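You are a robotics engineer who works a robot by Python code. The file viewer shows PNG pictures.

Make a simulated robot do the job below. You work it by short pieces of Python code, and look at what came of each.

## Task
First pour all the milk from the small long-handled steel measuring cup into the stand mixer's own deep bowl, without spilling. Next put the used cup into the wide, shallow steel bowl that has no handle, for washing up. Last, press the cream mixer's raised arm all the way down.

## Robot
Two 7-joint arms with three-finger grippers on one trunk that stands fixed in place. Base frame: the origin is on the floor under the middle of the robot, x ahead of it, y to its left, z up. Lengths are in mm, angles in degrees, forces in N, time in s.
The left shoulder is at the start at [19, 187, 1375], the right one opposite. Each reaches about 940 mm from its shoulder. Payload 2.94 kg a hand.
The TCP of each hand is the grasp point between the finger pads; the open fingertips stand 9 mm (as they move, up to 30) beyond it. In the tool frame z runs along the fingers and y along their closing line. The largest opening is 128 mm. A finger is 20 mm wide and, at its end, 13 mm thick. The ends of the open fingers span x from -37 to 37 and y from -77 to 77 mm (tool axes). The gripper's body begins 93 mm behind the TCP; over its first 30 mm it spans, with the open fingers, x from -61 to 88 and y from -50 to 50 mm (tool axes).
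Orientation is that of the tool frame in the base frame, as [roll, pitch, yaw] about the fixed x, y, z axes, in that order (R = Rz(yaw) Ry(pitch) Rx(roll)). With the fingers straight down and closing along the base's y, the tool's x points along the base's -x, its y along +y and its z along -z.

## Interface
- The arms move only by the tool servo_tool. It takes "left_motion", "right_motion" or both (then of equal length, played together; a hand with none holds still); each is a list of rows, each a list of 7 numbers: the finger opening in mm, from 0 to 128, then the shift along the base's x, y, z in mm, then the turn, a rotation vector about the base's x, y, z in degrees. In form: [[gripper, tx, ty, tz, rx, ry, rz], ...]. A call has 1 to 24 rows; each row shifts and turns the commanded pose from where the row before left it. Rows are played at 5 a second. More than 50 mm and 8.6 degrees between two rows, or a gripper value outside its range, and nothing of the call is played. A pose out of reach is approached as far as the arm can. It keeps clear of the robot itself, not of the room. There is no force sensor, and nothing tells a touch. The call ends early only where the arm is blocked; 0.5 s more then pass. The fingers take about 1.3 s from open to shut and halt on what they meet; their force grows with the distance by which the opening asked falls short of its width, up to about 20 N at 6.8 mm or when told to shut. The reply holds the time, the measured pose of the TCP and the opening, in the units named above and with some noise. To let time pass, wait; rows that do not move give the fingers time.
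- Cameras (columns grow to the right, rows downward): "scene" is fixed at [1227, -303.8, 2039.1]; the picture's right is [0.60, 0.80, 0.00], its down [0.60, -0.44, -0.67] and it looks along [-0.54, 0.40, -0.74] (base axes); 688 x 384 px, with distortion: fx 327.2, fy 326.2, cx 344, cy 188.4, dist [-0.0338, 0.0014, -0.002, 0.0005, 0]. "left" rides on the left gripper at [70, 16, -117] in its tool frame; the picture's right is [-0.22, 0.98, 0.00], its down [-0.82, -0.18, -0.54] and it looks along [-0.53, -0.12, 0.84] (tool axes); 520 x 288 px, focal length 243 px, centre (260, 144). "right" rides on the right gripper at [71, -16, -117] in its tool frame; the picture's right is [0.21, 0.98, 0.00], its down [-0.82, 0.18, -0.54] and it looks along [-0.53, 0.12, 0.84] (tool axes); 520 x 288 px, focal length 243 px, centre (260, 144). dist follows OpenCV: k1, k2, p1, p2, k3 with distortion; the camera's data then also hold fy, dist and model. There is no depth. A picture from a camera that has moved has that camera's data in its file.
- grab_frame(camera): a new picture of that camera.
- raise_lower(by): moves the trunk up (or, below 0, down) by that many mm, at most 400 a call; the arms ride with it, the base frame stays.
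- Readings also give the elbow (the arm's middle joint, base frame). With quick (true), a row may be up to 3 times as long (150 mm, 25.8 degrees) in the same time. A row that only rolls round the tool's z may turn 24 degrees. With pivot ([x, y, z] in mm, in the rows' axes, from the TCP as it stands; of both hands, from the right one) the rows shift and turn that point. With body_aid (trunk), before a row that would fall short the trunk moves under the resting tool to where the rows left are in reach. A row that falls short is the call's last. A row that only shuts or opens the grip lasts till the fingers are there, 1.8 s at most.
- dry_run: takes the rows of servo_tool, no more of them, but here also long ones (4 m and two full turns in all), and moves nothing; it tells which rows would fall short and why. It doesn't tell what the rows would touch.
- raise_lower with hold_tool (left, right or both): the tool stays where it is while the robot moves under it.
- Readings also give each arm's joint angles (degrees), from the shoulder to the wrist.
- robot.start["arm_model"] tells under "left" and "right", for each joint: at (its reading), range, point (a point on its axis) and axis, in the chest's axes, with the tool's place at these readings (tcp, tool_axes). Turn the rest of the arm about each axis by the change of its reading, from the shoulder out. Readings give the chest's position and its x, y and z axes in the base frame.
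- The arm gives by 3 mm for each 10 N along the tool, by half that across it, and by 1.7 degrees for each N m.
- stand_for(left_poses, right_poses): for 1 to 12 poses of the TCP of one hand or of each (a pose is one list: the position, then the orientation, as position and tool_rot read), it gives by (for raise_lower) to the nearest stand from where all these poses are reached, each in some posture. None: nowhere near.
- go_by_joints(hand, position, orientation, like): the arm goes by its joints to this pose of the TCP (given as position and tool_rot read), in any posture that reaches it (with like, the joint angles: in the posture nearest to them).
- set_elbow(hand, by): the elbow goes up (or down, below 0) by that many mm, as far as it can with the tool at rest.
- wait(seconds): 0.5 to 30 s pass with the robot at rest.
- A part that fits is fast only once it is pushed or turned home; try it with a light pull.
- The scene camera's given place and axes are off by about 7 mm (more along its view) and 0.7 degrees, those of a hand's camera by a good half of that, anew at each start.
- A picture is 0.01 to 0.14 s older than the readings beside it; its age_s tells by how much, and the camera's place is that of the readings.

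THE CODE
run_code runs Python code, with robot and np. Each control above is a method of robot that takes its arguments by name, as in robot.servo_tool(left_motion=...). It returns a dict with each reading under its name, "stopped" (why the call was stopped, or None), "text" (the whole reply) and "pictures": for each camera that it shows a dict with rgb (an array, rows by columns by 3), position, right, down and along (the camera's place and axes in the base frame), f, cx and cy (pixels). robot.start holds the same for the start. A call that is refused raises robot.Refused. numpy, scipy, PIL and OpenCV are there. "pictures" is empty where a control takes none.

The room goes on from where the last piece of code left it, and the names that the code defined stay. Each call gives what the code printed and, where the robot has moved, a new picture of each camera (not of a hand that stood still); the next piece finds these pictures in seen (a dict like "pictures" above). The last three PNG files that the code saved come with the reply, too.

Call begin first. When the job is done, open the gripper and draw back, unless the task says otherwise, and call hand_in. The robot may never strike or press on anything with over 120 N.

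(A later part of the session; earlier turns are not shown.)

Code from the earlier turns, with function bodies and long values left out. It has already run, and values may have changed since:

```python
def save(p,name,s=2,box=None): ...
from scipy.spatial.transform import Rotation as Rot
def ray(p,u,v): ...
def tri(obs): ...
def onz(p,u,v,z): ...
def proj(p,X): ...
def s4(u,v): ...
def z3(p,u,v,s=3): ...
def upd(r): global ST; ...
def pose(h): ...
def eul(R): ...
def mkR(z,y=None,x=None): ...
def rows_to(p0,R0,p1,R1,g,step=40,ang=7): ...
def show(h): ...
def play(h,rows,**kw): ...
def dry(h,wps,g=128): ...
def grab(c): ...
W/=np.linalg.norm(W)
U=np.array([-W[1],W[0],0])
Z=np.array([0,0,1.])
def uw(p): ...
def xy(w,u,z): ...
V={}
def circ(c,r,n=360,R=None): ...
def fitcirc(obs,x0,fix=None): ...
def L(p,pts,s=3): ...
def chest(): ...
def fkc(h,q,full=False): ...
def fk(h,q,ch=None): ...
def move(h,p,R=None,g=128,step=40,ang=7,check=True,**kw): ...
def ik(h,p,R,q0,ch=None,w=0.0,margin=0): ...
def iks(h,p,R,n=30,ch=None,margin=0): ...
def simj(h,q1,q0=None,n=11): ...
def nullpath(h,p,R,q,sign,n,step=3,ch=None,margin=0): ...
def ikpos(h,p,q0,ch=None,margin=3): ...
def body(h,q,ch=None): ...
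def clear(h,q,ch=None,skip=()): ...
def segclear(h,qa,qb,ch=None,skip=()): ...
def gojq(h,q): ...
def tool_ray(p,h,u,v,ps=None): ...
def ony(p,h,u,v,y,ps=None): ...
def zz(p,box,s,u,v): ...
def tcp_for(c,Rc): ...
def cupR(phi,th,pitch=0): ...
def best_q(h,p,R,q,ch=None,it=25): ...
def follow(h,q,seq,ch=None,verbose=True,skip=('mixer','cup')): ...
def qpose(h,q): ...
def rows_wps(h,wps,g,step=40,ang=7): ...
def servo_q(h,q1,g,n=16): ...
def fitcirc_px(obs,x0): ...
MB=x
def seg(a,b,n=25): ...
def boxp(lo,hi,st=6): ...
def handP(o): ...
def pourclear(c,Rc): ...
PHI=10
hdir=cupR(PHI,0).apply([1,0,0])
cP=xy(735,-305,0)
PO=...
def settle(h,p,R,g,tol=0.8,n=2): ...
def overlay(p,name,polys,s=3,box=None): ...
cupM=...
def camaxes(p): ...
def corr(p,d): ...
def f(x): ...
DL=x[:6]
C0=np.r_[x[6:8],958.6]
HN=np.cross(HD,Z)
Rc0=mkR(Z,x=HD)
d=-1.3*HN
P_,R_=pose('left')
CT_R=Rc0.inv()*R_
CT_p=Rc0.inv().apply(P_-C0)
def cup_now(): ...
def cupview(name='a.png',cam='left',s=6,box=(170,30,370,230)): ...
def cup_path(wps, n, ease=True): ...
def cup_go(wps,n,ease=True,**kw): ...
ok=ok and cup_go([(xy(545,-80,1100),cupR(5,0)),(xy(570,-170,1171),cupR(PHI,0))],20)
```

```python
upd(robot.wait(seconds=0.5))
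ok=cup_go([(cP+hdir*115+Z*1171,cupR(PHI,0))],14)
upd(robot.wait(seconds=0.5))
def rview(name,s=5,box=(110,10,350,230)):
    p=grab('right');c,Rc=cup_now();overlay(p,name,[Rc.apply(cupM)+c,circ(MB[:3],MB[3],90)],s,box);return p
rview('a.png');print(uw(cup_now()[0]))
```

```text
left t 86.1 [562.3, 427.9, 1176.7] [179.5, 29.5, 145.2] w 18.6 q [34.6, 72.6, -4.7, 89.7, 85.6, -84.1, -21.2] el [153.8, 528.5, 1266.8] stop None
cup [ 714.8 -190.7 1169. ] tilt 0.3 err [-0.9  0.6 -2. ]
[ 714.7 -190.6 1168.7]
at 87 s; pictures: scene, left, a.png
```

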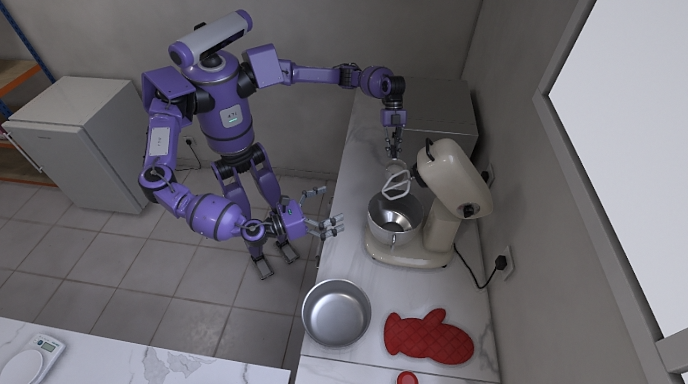

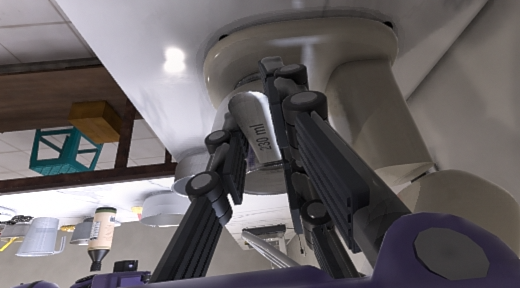

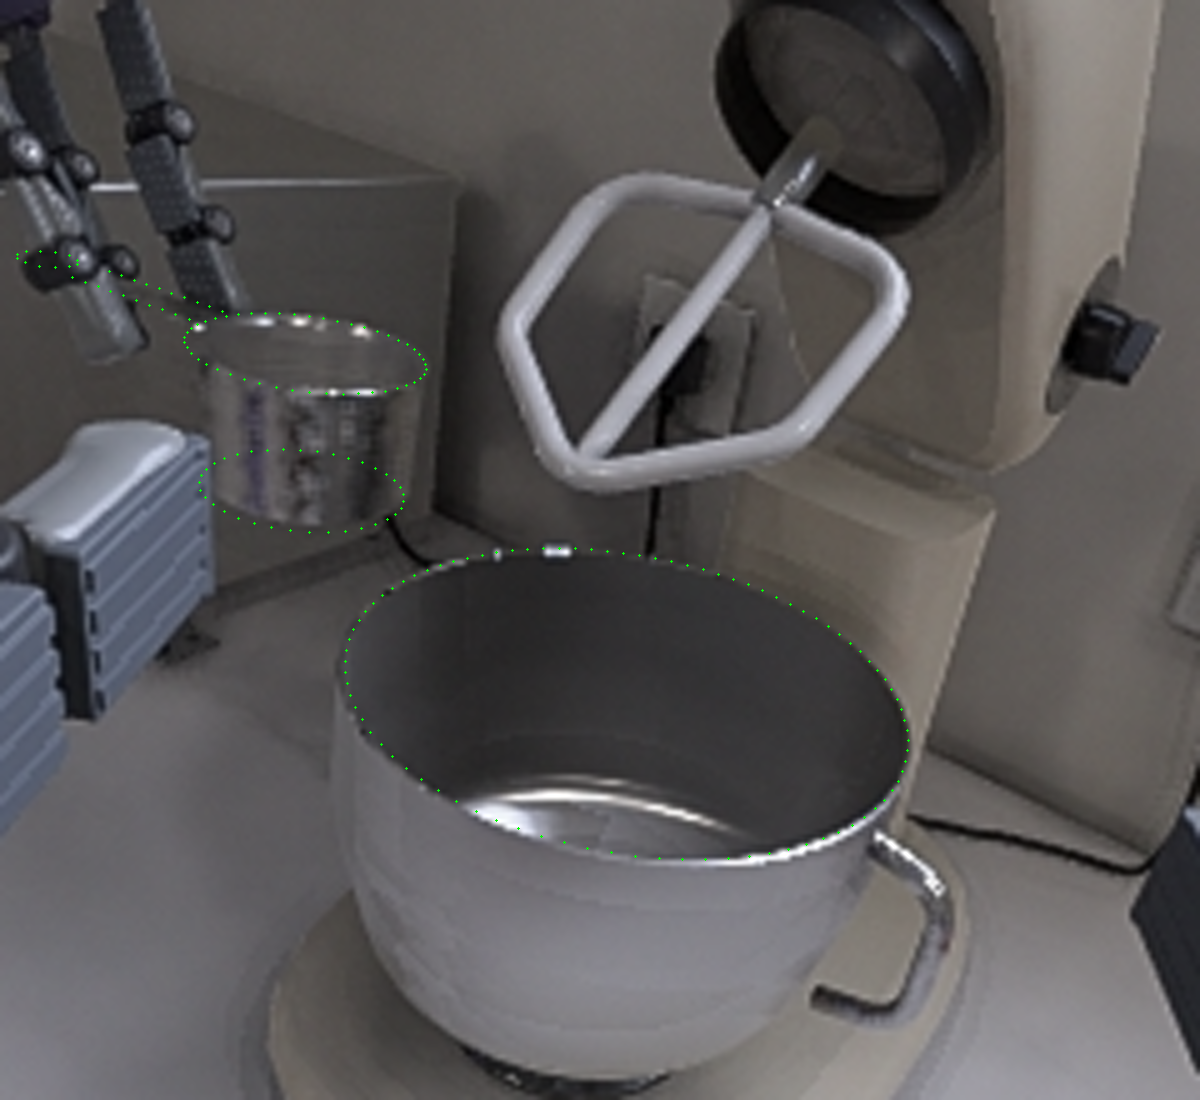

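```python
def pz(th):
    return cP+Z*np.interp(th,[a[0] for a in PO],[a[1] for a in PO]),cupR(PHI,th)
ok=cup_go([pz(0)],14)
if ok:
    rview('a.png')
    ok=cup_go([pz(t) for t in (5,10,15,20,25)],12)
    upd(robot.wait(seconds=0.5));rview('b.png');cupview('c.png',s=4)
```

```text
left t 89.7 [659.0, 361.9, 1177.4] [179.8, 29.9, 145.2] w 18.6 q [53.9, 60.7, -17.2, 76.3, 76.5, -85.2, -20.3] el [246.5, 469.5, 1264.6] stop None
cup [ 735.1 -306.  1170.4] tilt 0.1 err [ 0.8 -0.6 -0.6]
left t 92.5 [656.8, 359.2, 1170.3] [151.7, 26.9, 131.6] w 18.6 q [47.3, 64.6, -21.8, 96.0, 55.4, -76.2, -12.3] el [218.4, 489.0, 1253.4] stop None
cup [ 734.5 -305.9 1164. ] tilt 24.8 err [ 0.3 -1.   1.4]
at 93 s; pictures: scene, left, a.png, b.png, c.png
```

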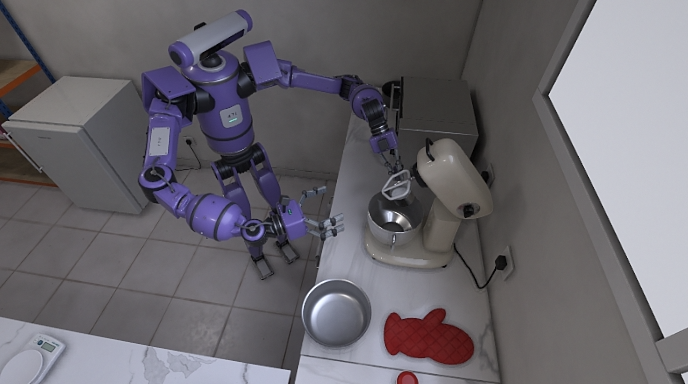

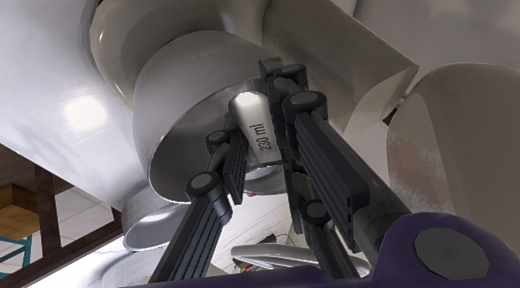

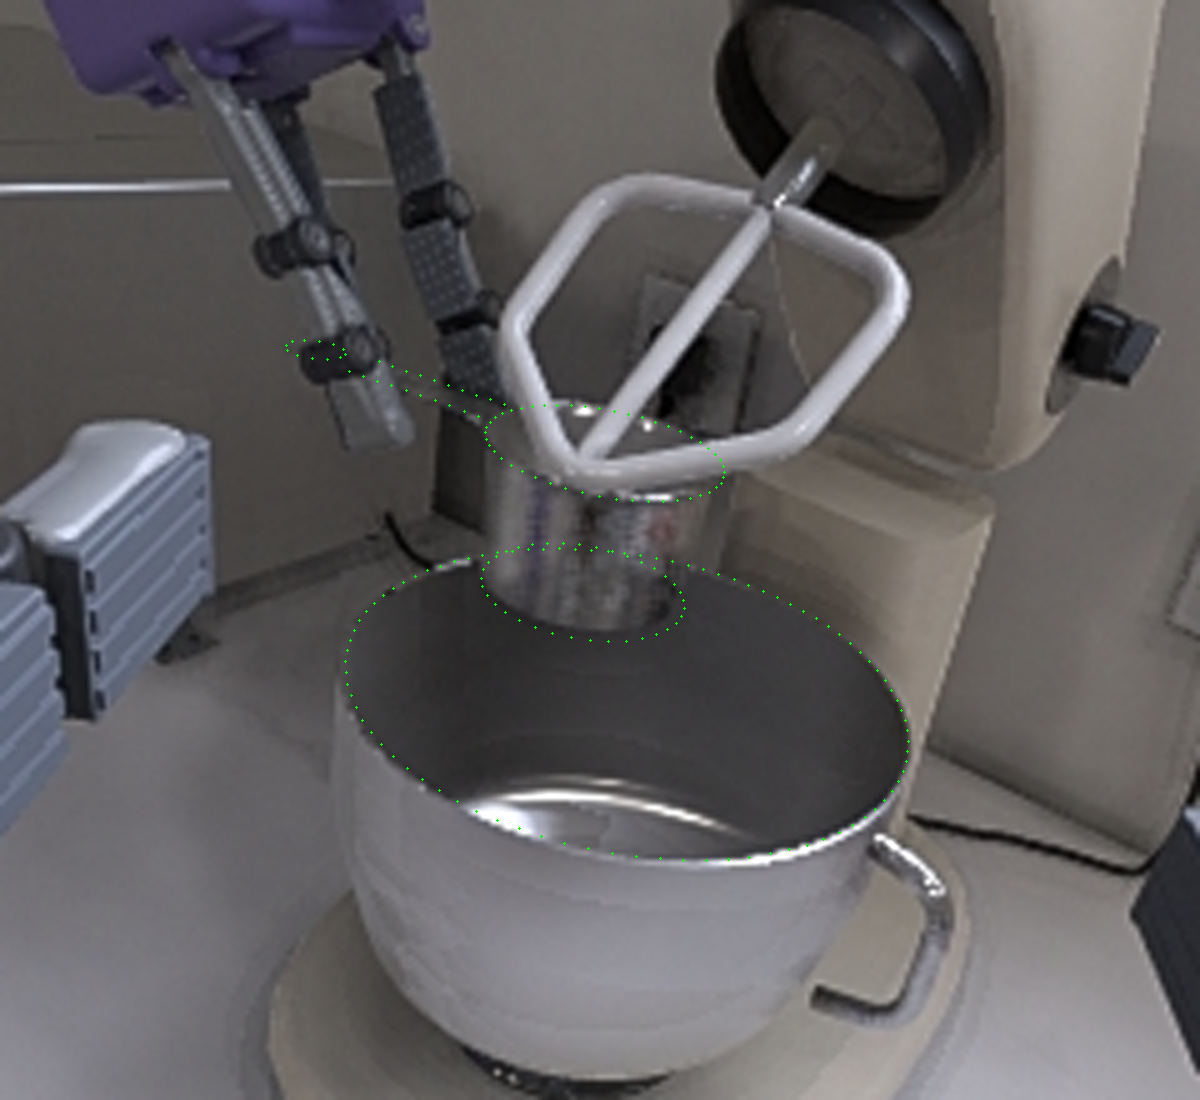

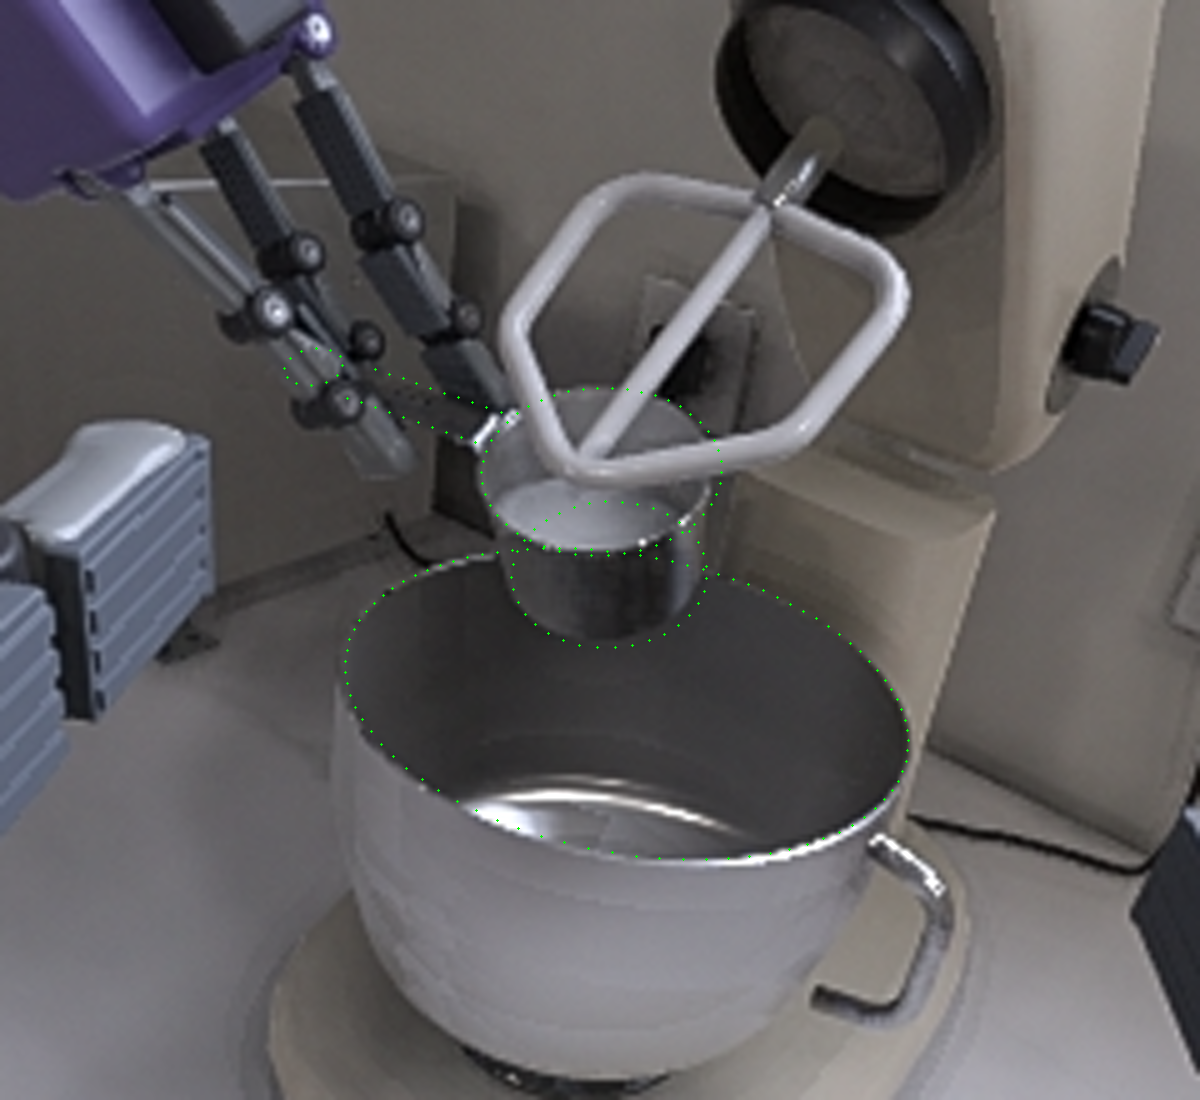

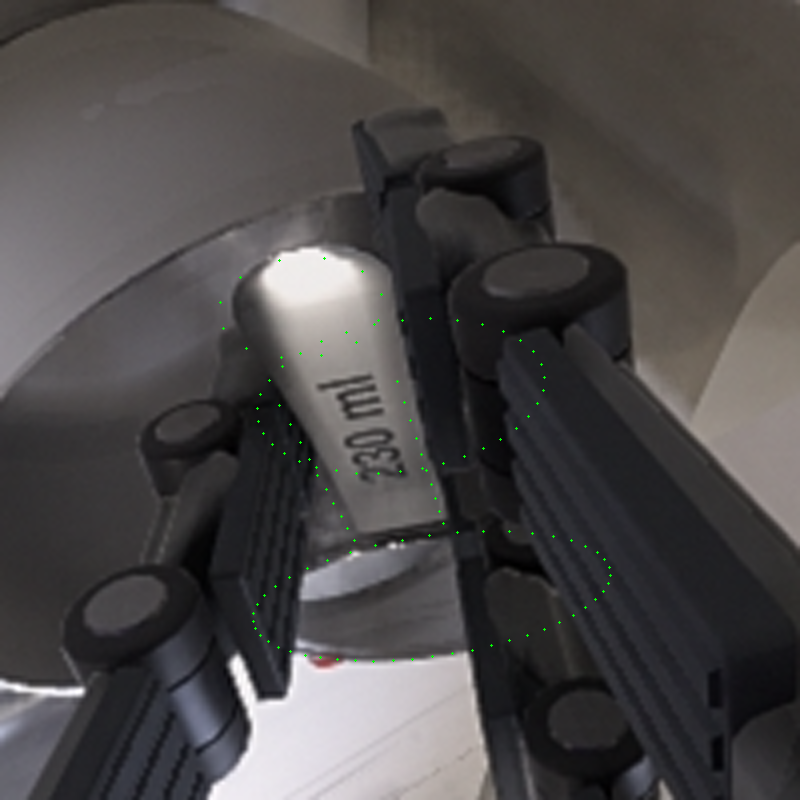

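```python
ok=cup_go([pz(t) for t in range(30,61,5)],22,ease=False)
rview('a.png');cupview('b.png',s=4)
```

```text
left t 97.8 [653.9, 359.0, 1154.0] [116.1, 14.0, 119.2] w 18.6 q [40.6, 63.1, -32.9, 109.9, 11.0, -73.3, -2.0] el [195.3, 492.8, 1217.3] stop None
cup [ 736.2 -303.2 1150.4] tilt 60.4 err [-0.4  2.1  0.4]
at 99 s; pictures: scene, left, a.png, b.png
```

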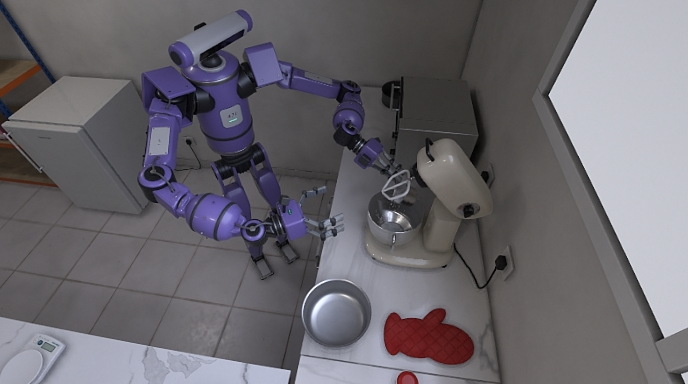

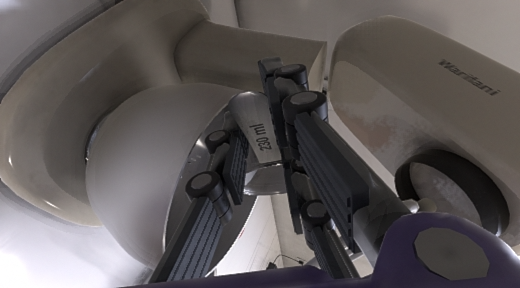

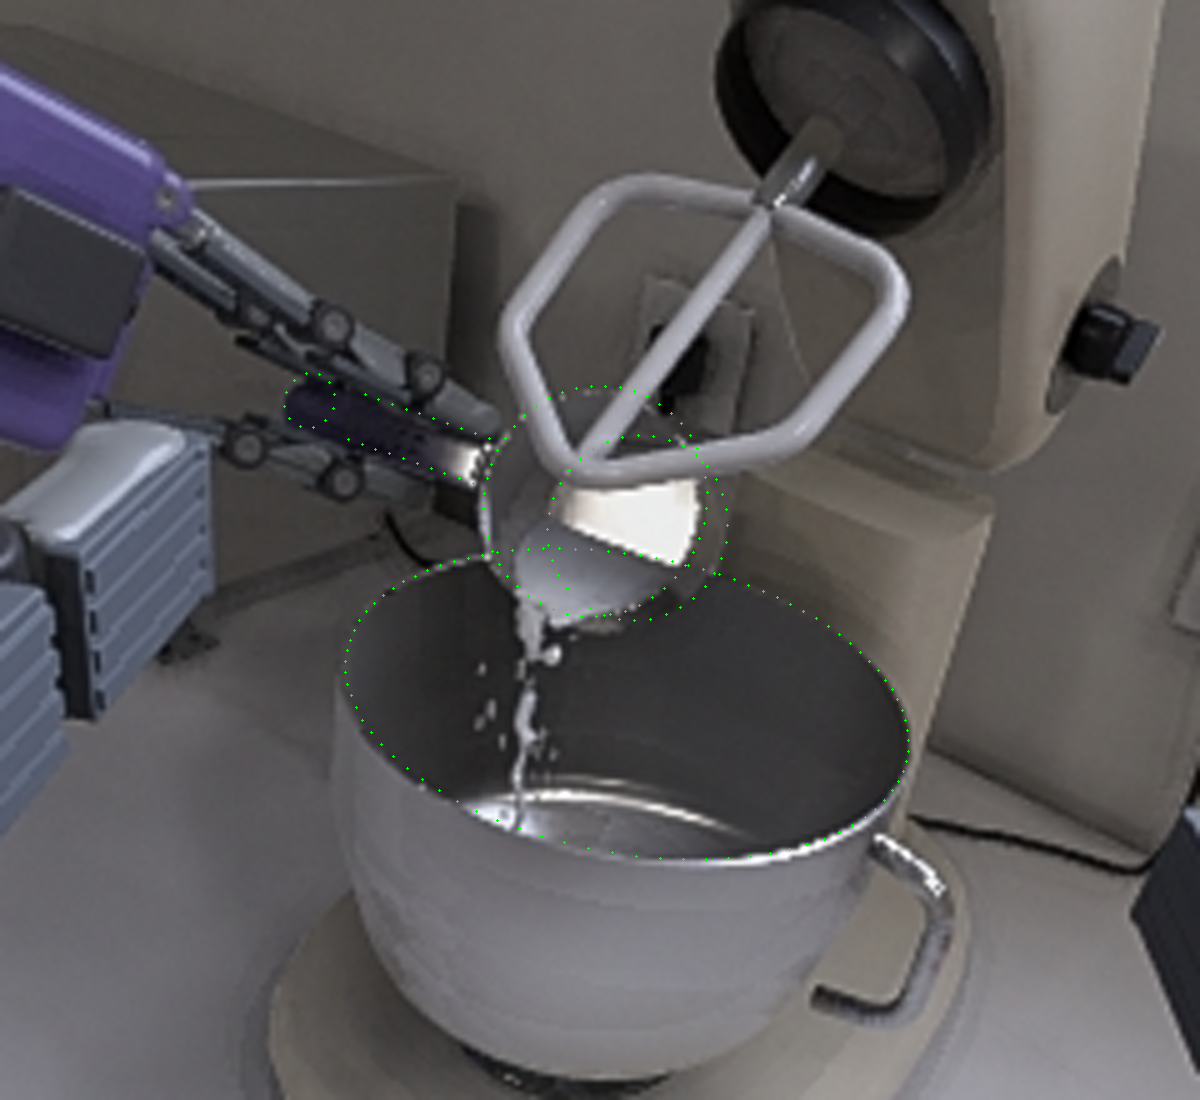

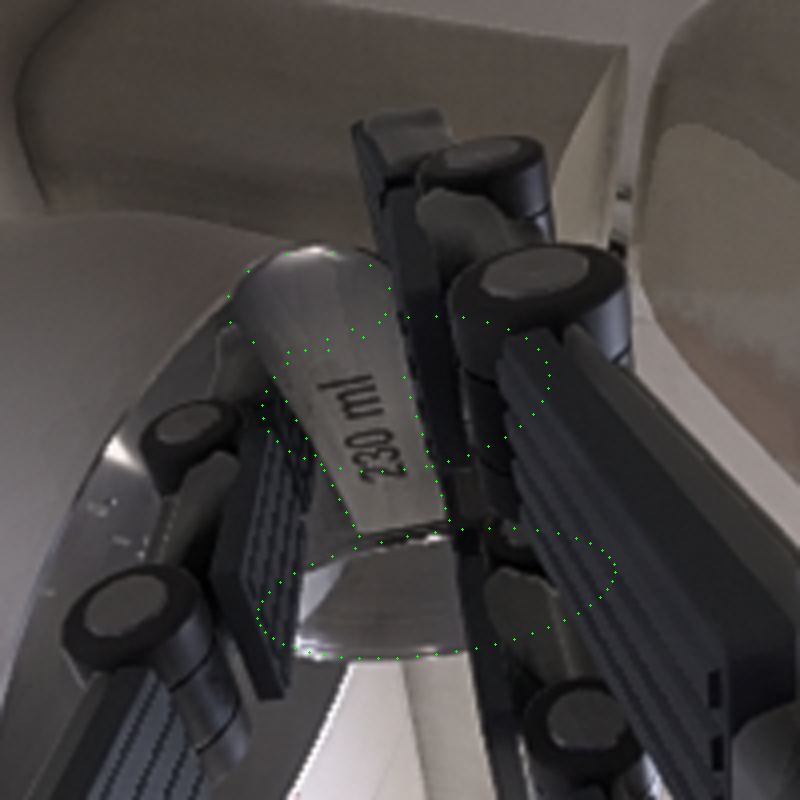

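```python
ok=cup_go([pz(t) for t in range(65,91,5)],20,ease=False)
rview('a.png')
if ok: ok=cup_go([pz(t) for t in range(95,121,5)],14,ease=False)
upd(robot.wait(seconds=3))
p=grab('right');save(p,'b.png',6,(140,50,330,230));save(grab('scene'),'c.png',8,(345,150,445,270))
```

```text
left t 106.5 [654.4, 356.4, 1150.0] [90.0, 0.0, 115.7] w 18.6 q [37.1, 58.9, -43.7, 106.8, -28.2, -72.3, 3.3] el [189.5, 478.5, 1185.4] stop None
cup [ 735.3 -305.3 1150.1] tilt 89.7 err [ 0.4 -0.   0.1]
left t 110.4 [654.1, 356.4, 1145.3] [63.2, -14.8, 119.6] w 18.6 q [37.3, 54.6, -53.5, 90.7, -64.7, -74.3, 12.4] el [196.5, 456.2, 1158.8] stop None
cup [ 734.7 -305.1 1148.6] tilt 120.1 err [-0.1 -0.3 -1.4]
at 113 s; pictures: scene, left, a.png, b.png, c.png
```

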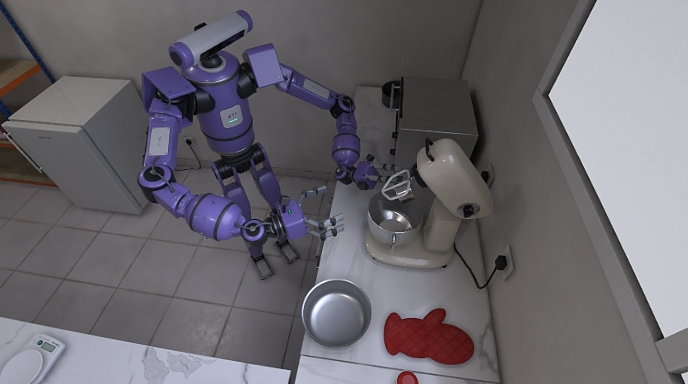

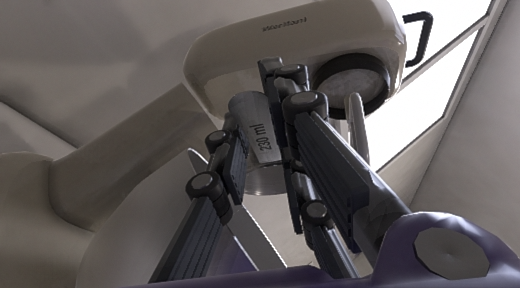

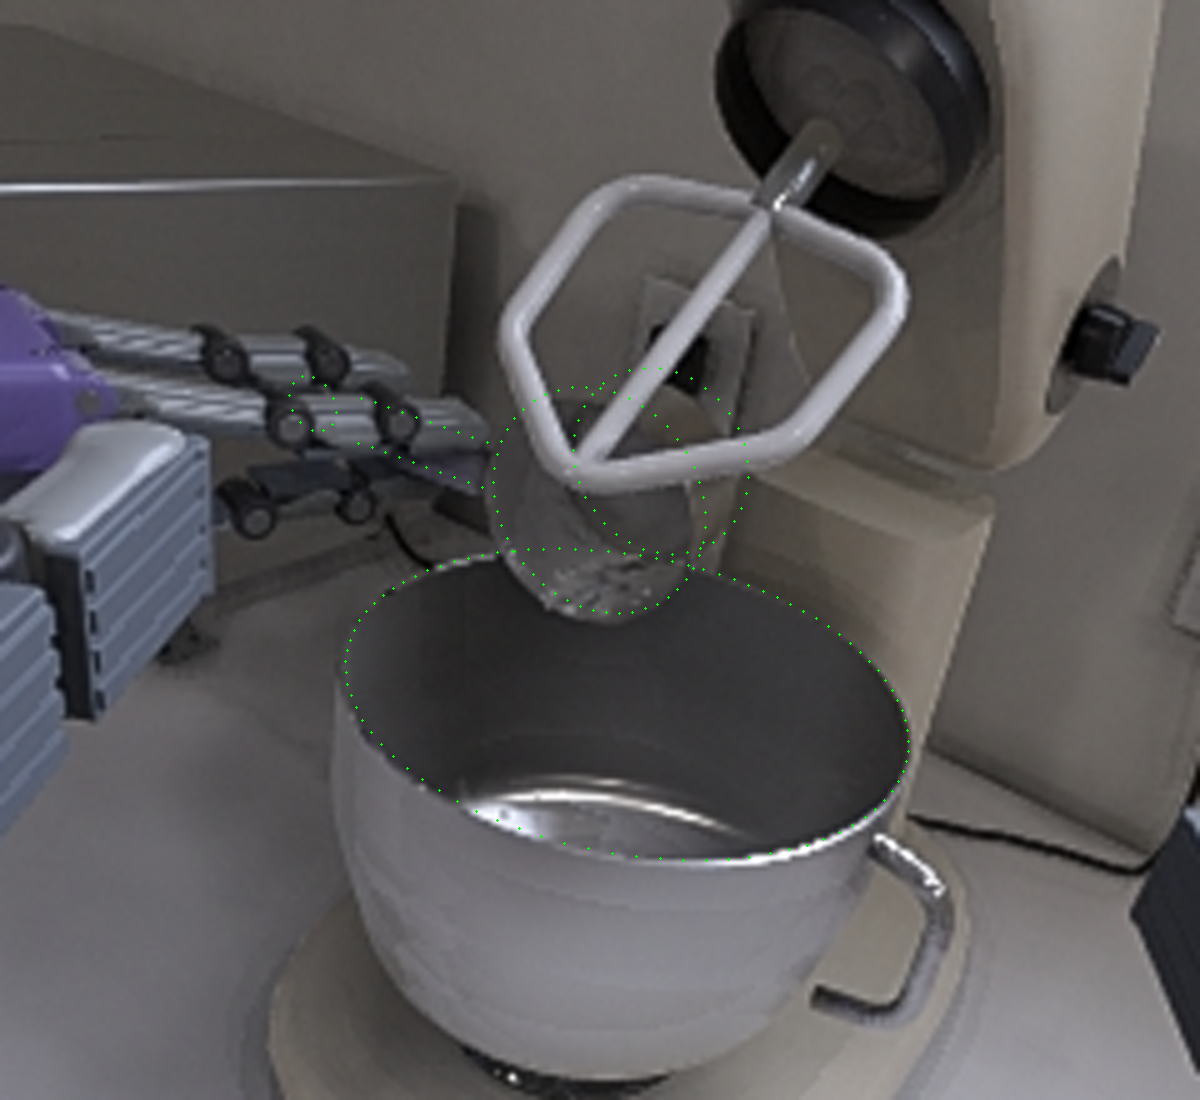

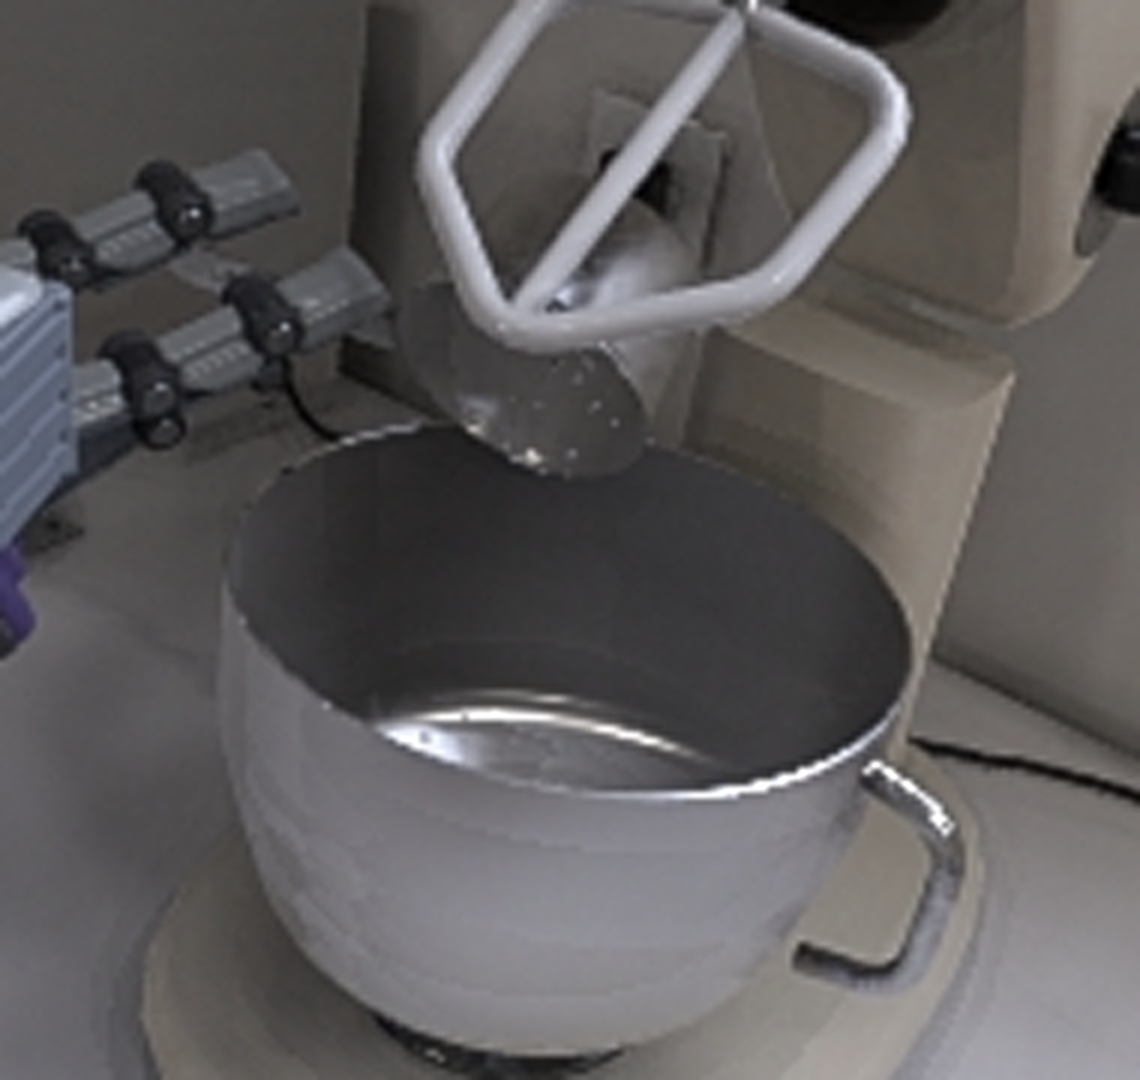

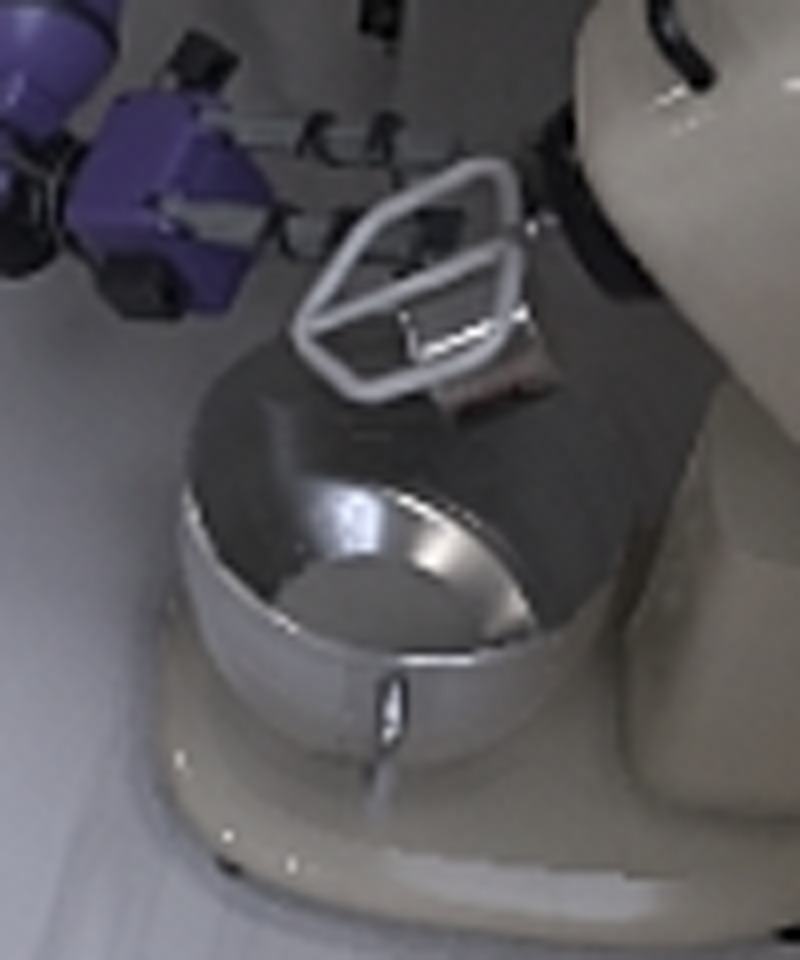

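```python
ok=cup_go([pz(t) for t in (125,130)],6)
upd(robot.wait(seconds=6))
p=grab('right');save(p,'a.png',10,(180,60,280,160))
ok=cup_go([pz(t) for t in range(125,74,-5)],14)
upd(robot.wait(seconds=2))
p=grab('right');save(p,'b.png',10,(180,60,280,160))
```

```text
left t 114.9 [656.0, 357.4, 1145.0] [53.8, -19.0, 121.8] w 18.6 q [38.6, 53.1, -56.4, 82.8, -75.2, -76.1, 16.7] el [202.7, 447.8, 1152.7] stop None
cup [ 735.3 -306.1 1149.3] tilt 130.0 err [ 1.  -0.6 -0.7]
left t 124.0 [654.0, 357.0, 1152.6] [102.9, 6.9, 116.7] w 18.6 q [38.4, 60.9, -38.0, 110.2, -8.8, -73.1, -0.1] el [189.3, 482.1, 1199.1] stop None
cup [ 735.5 -304.6 1150.4] tilt 75.1 err [0.  0.6 0.4]
at 126 s; pictures: scene, left, a.png, b.png
```

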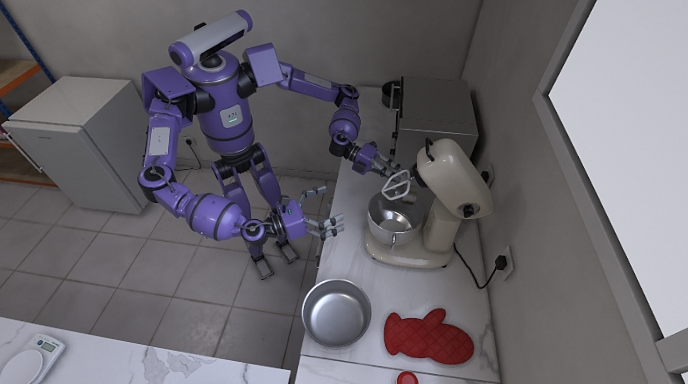

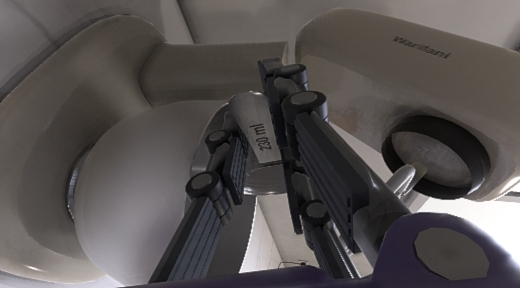

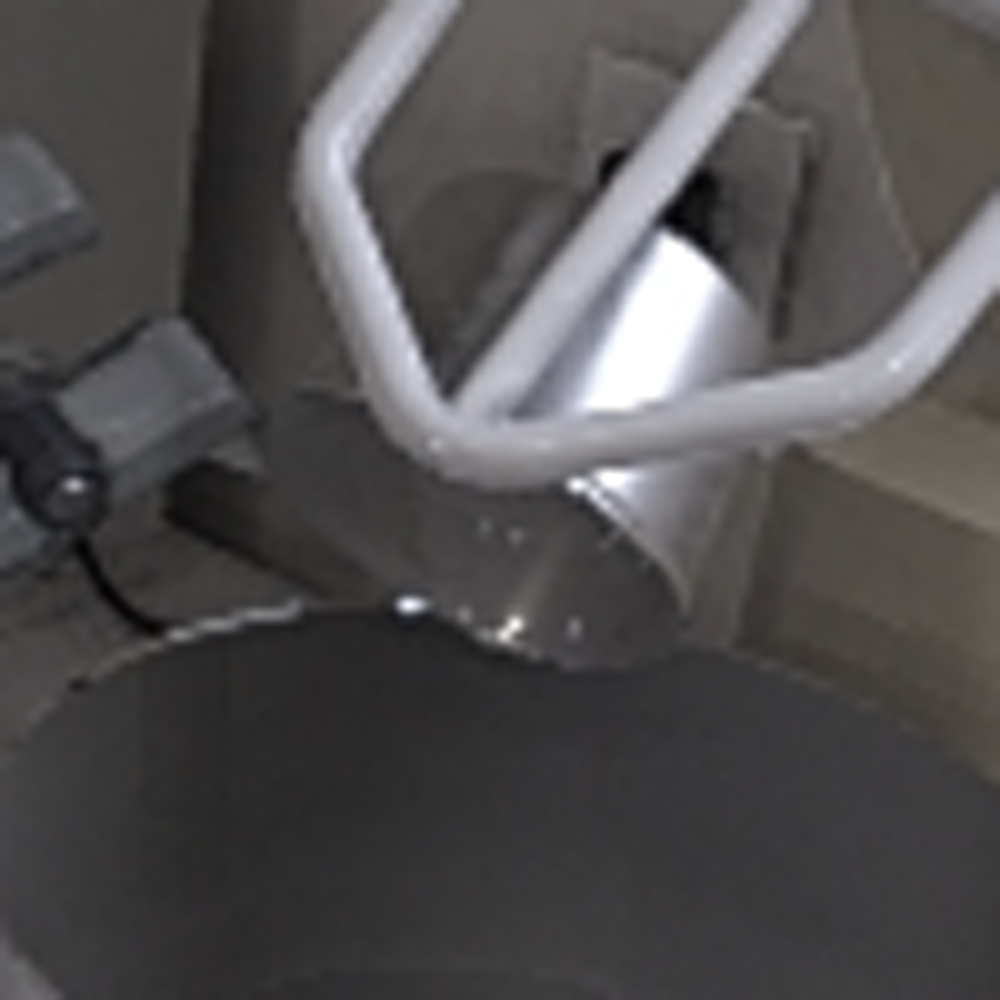

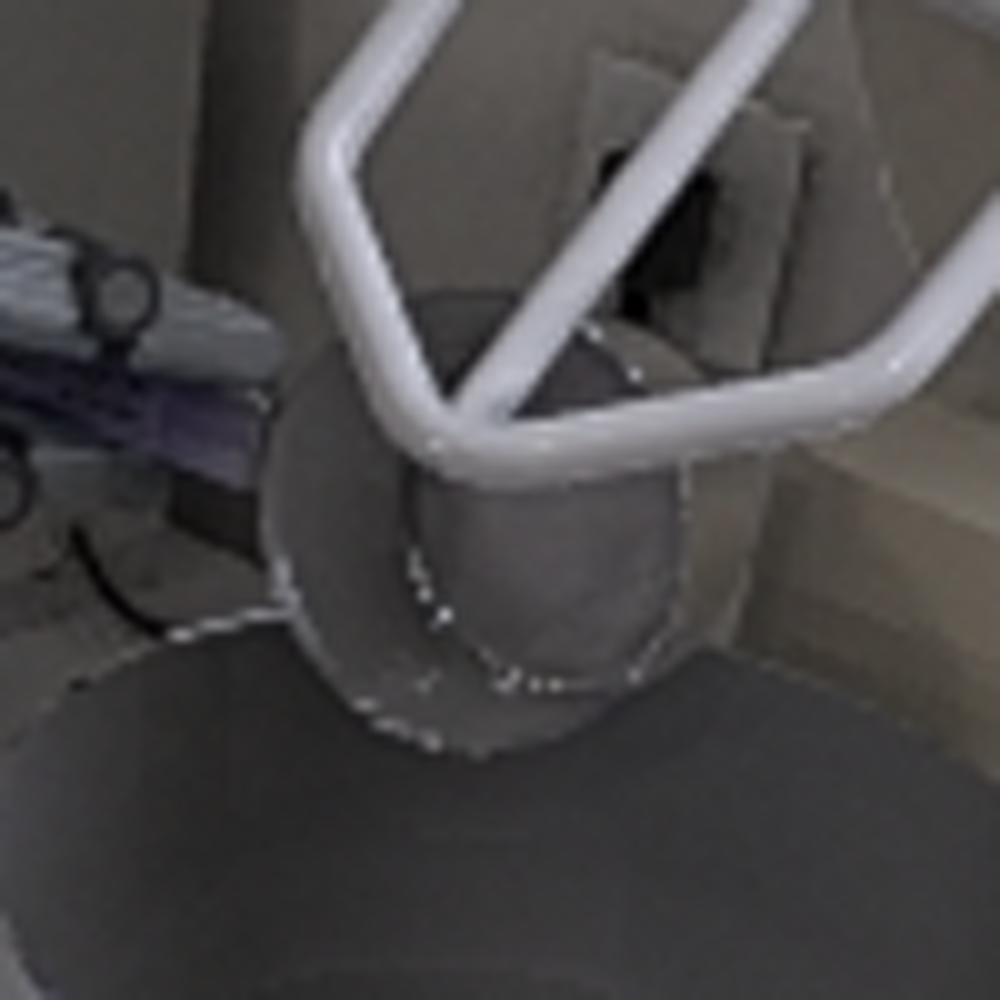

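```python
ok=cup_go([pz(t) for t in range(70,-1,-5)],20)
upd(robot.wait(seconds=1.5))
ok=ok and cup_go([(cP+hdir*125+Z*1172,cupR(PHI,0))],10)
ok=ok and cup_go([(xy(560,-190,1172),cupR(PHI,0))],10)
p=grab('right');save(p,'a.png',3)
```

```text
left t 130.4 [656.1, 362.8, 1177.2] [179.7, 30.0, 145.5] w 18.6 q [53.6, 61.3, -17.1, 77.4, 76.8, -85.0, -19.4] el [243.6, 471.3, 1263.0] stop None
cup [ 734.3 -303.3 1170.3] tilt 0.2 err [-1.7  0.7 -0.7]
left t 134.2 [554.7, 434.0, 1180.2] [179.9, 29.5, 145.4] w 18.6 q [33.0, 73.8, -3.1, 90.4, 86.9, -84.4, -21.6] el [144.0, 533.7, 1271.8] stop None
cup [ 713.8 -181.  1172.5] tilt 0.3 err [-0.3  1.   0.5]
left t 136.5 [453.2, 318.5, 1178.0] [179.4, 29.8, 144.9] w 18.6 q [17.3, 76.8, 6.7, 122.0, 86.0, -80.9, 1.9] el [86.9, 549.1, 1267.6] stop None
cup [ 560.  -189.5 1170.8] tilt 0.3 err [-0.4  0.3 -1.2]
at 137 s; pictures: scene, left, a.png
```

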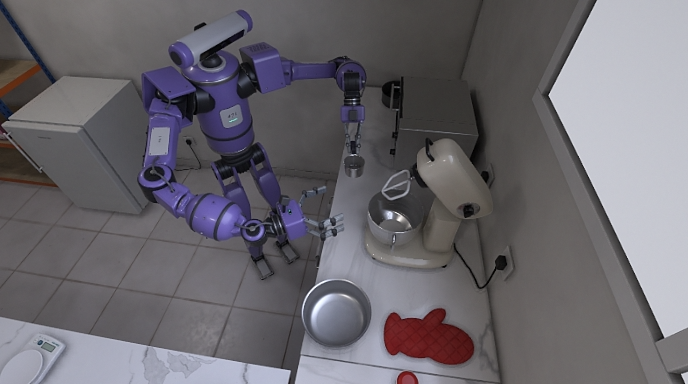

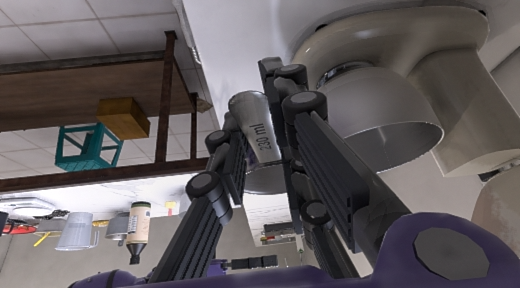

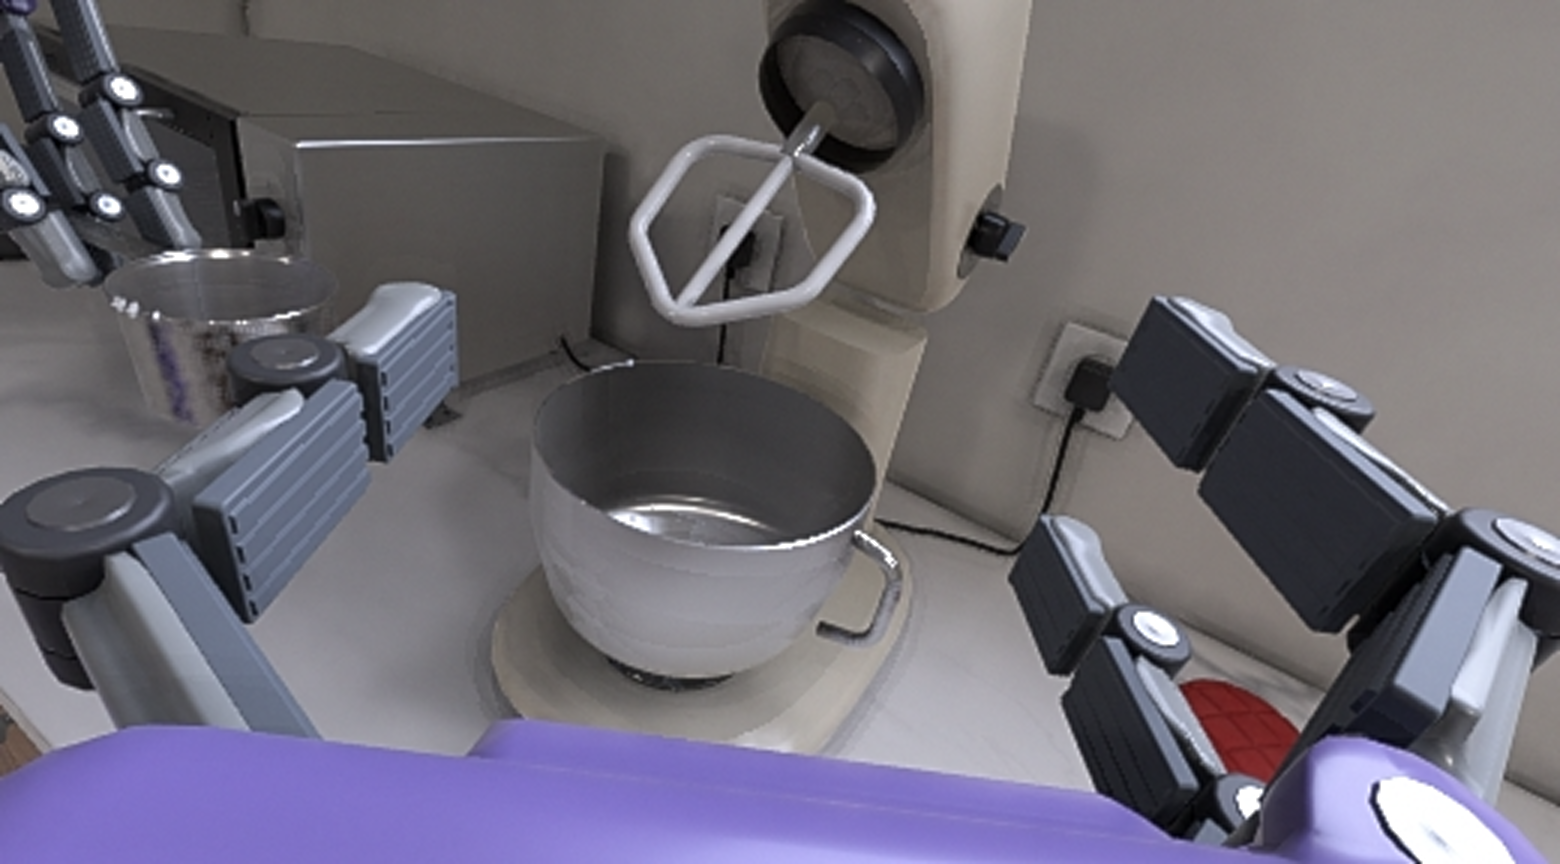

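```python
Rw=mkR(W*0.9-0.35*U-0.35*Z,x=Z)
if move('right',xy(450,-650,1150),Rw,ang=8):
    upd(robot.wait(seconds=0.5));V['w1']=grab('right');save(V['w1'],'a.png',3)
Rw2=mkR(W*0.7-0.3*U-0.7*Z,x=Z+W)
if move('right',xy(480,-660,1130),Rw2,ang=8):
    upd(robot.wait(seconds=0.5));V['w2']=grab('right');save(V['w2'],'b.png',3)
```

```text
right t 138.6 [779.6, -132.1, 1147.5] [-179.6, -70.0, 24.1] w 127.9 q [73.5, 57.2, -74.1, 83.2, 21.1, -17.5, -110.8] el [309.8, -417.6, 1305.1] stop None
right t 142.3 [807.5, -118.6, 1131.6] [163.0, -45.0, 45.7] w 127.9 q [109.3, 42.0, -129.2, 65.2, -54.7, 10.4, -6.5] el [368.5, -287.1, 1453.5] stop None
at 143 s; pictures: scene, right, a.png, b.png
```

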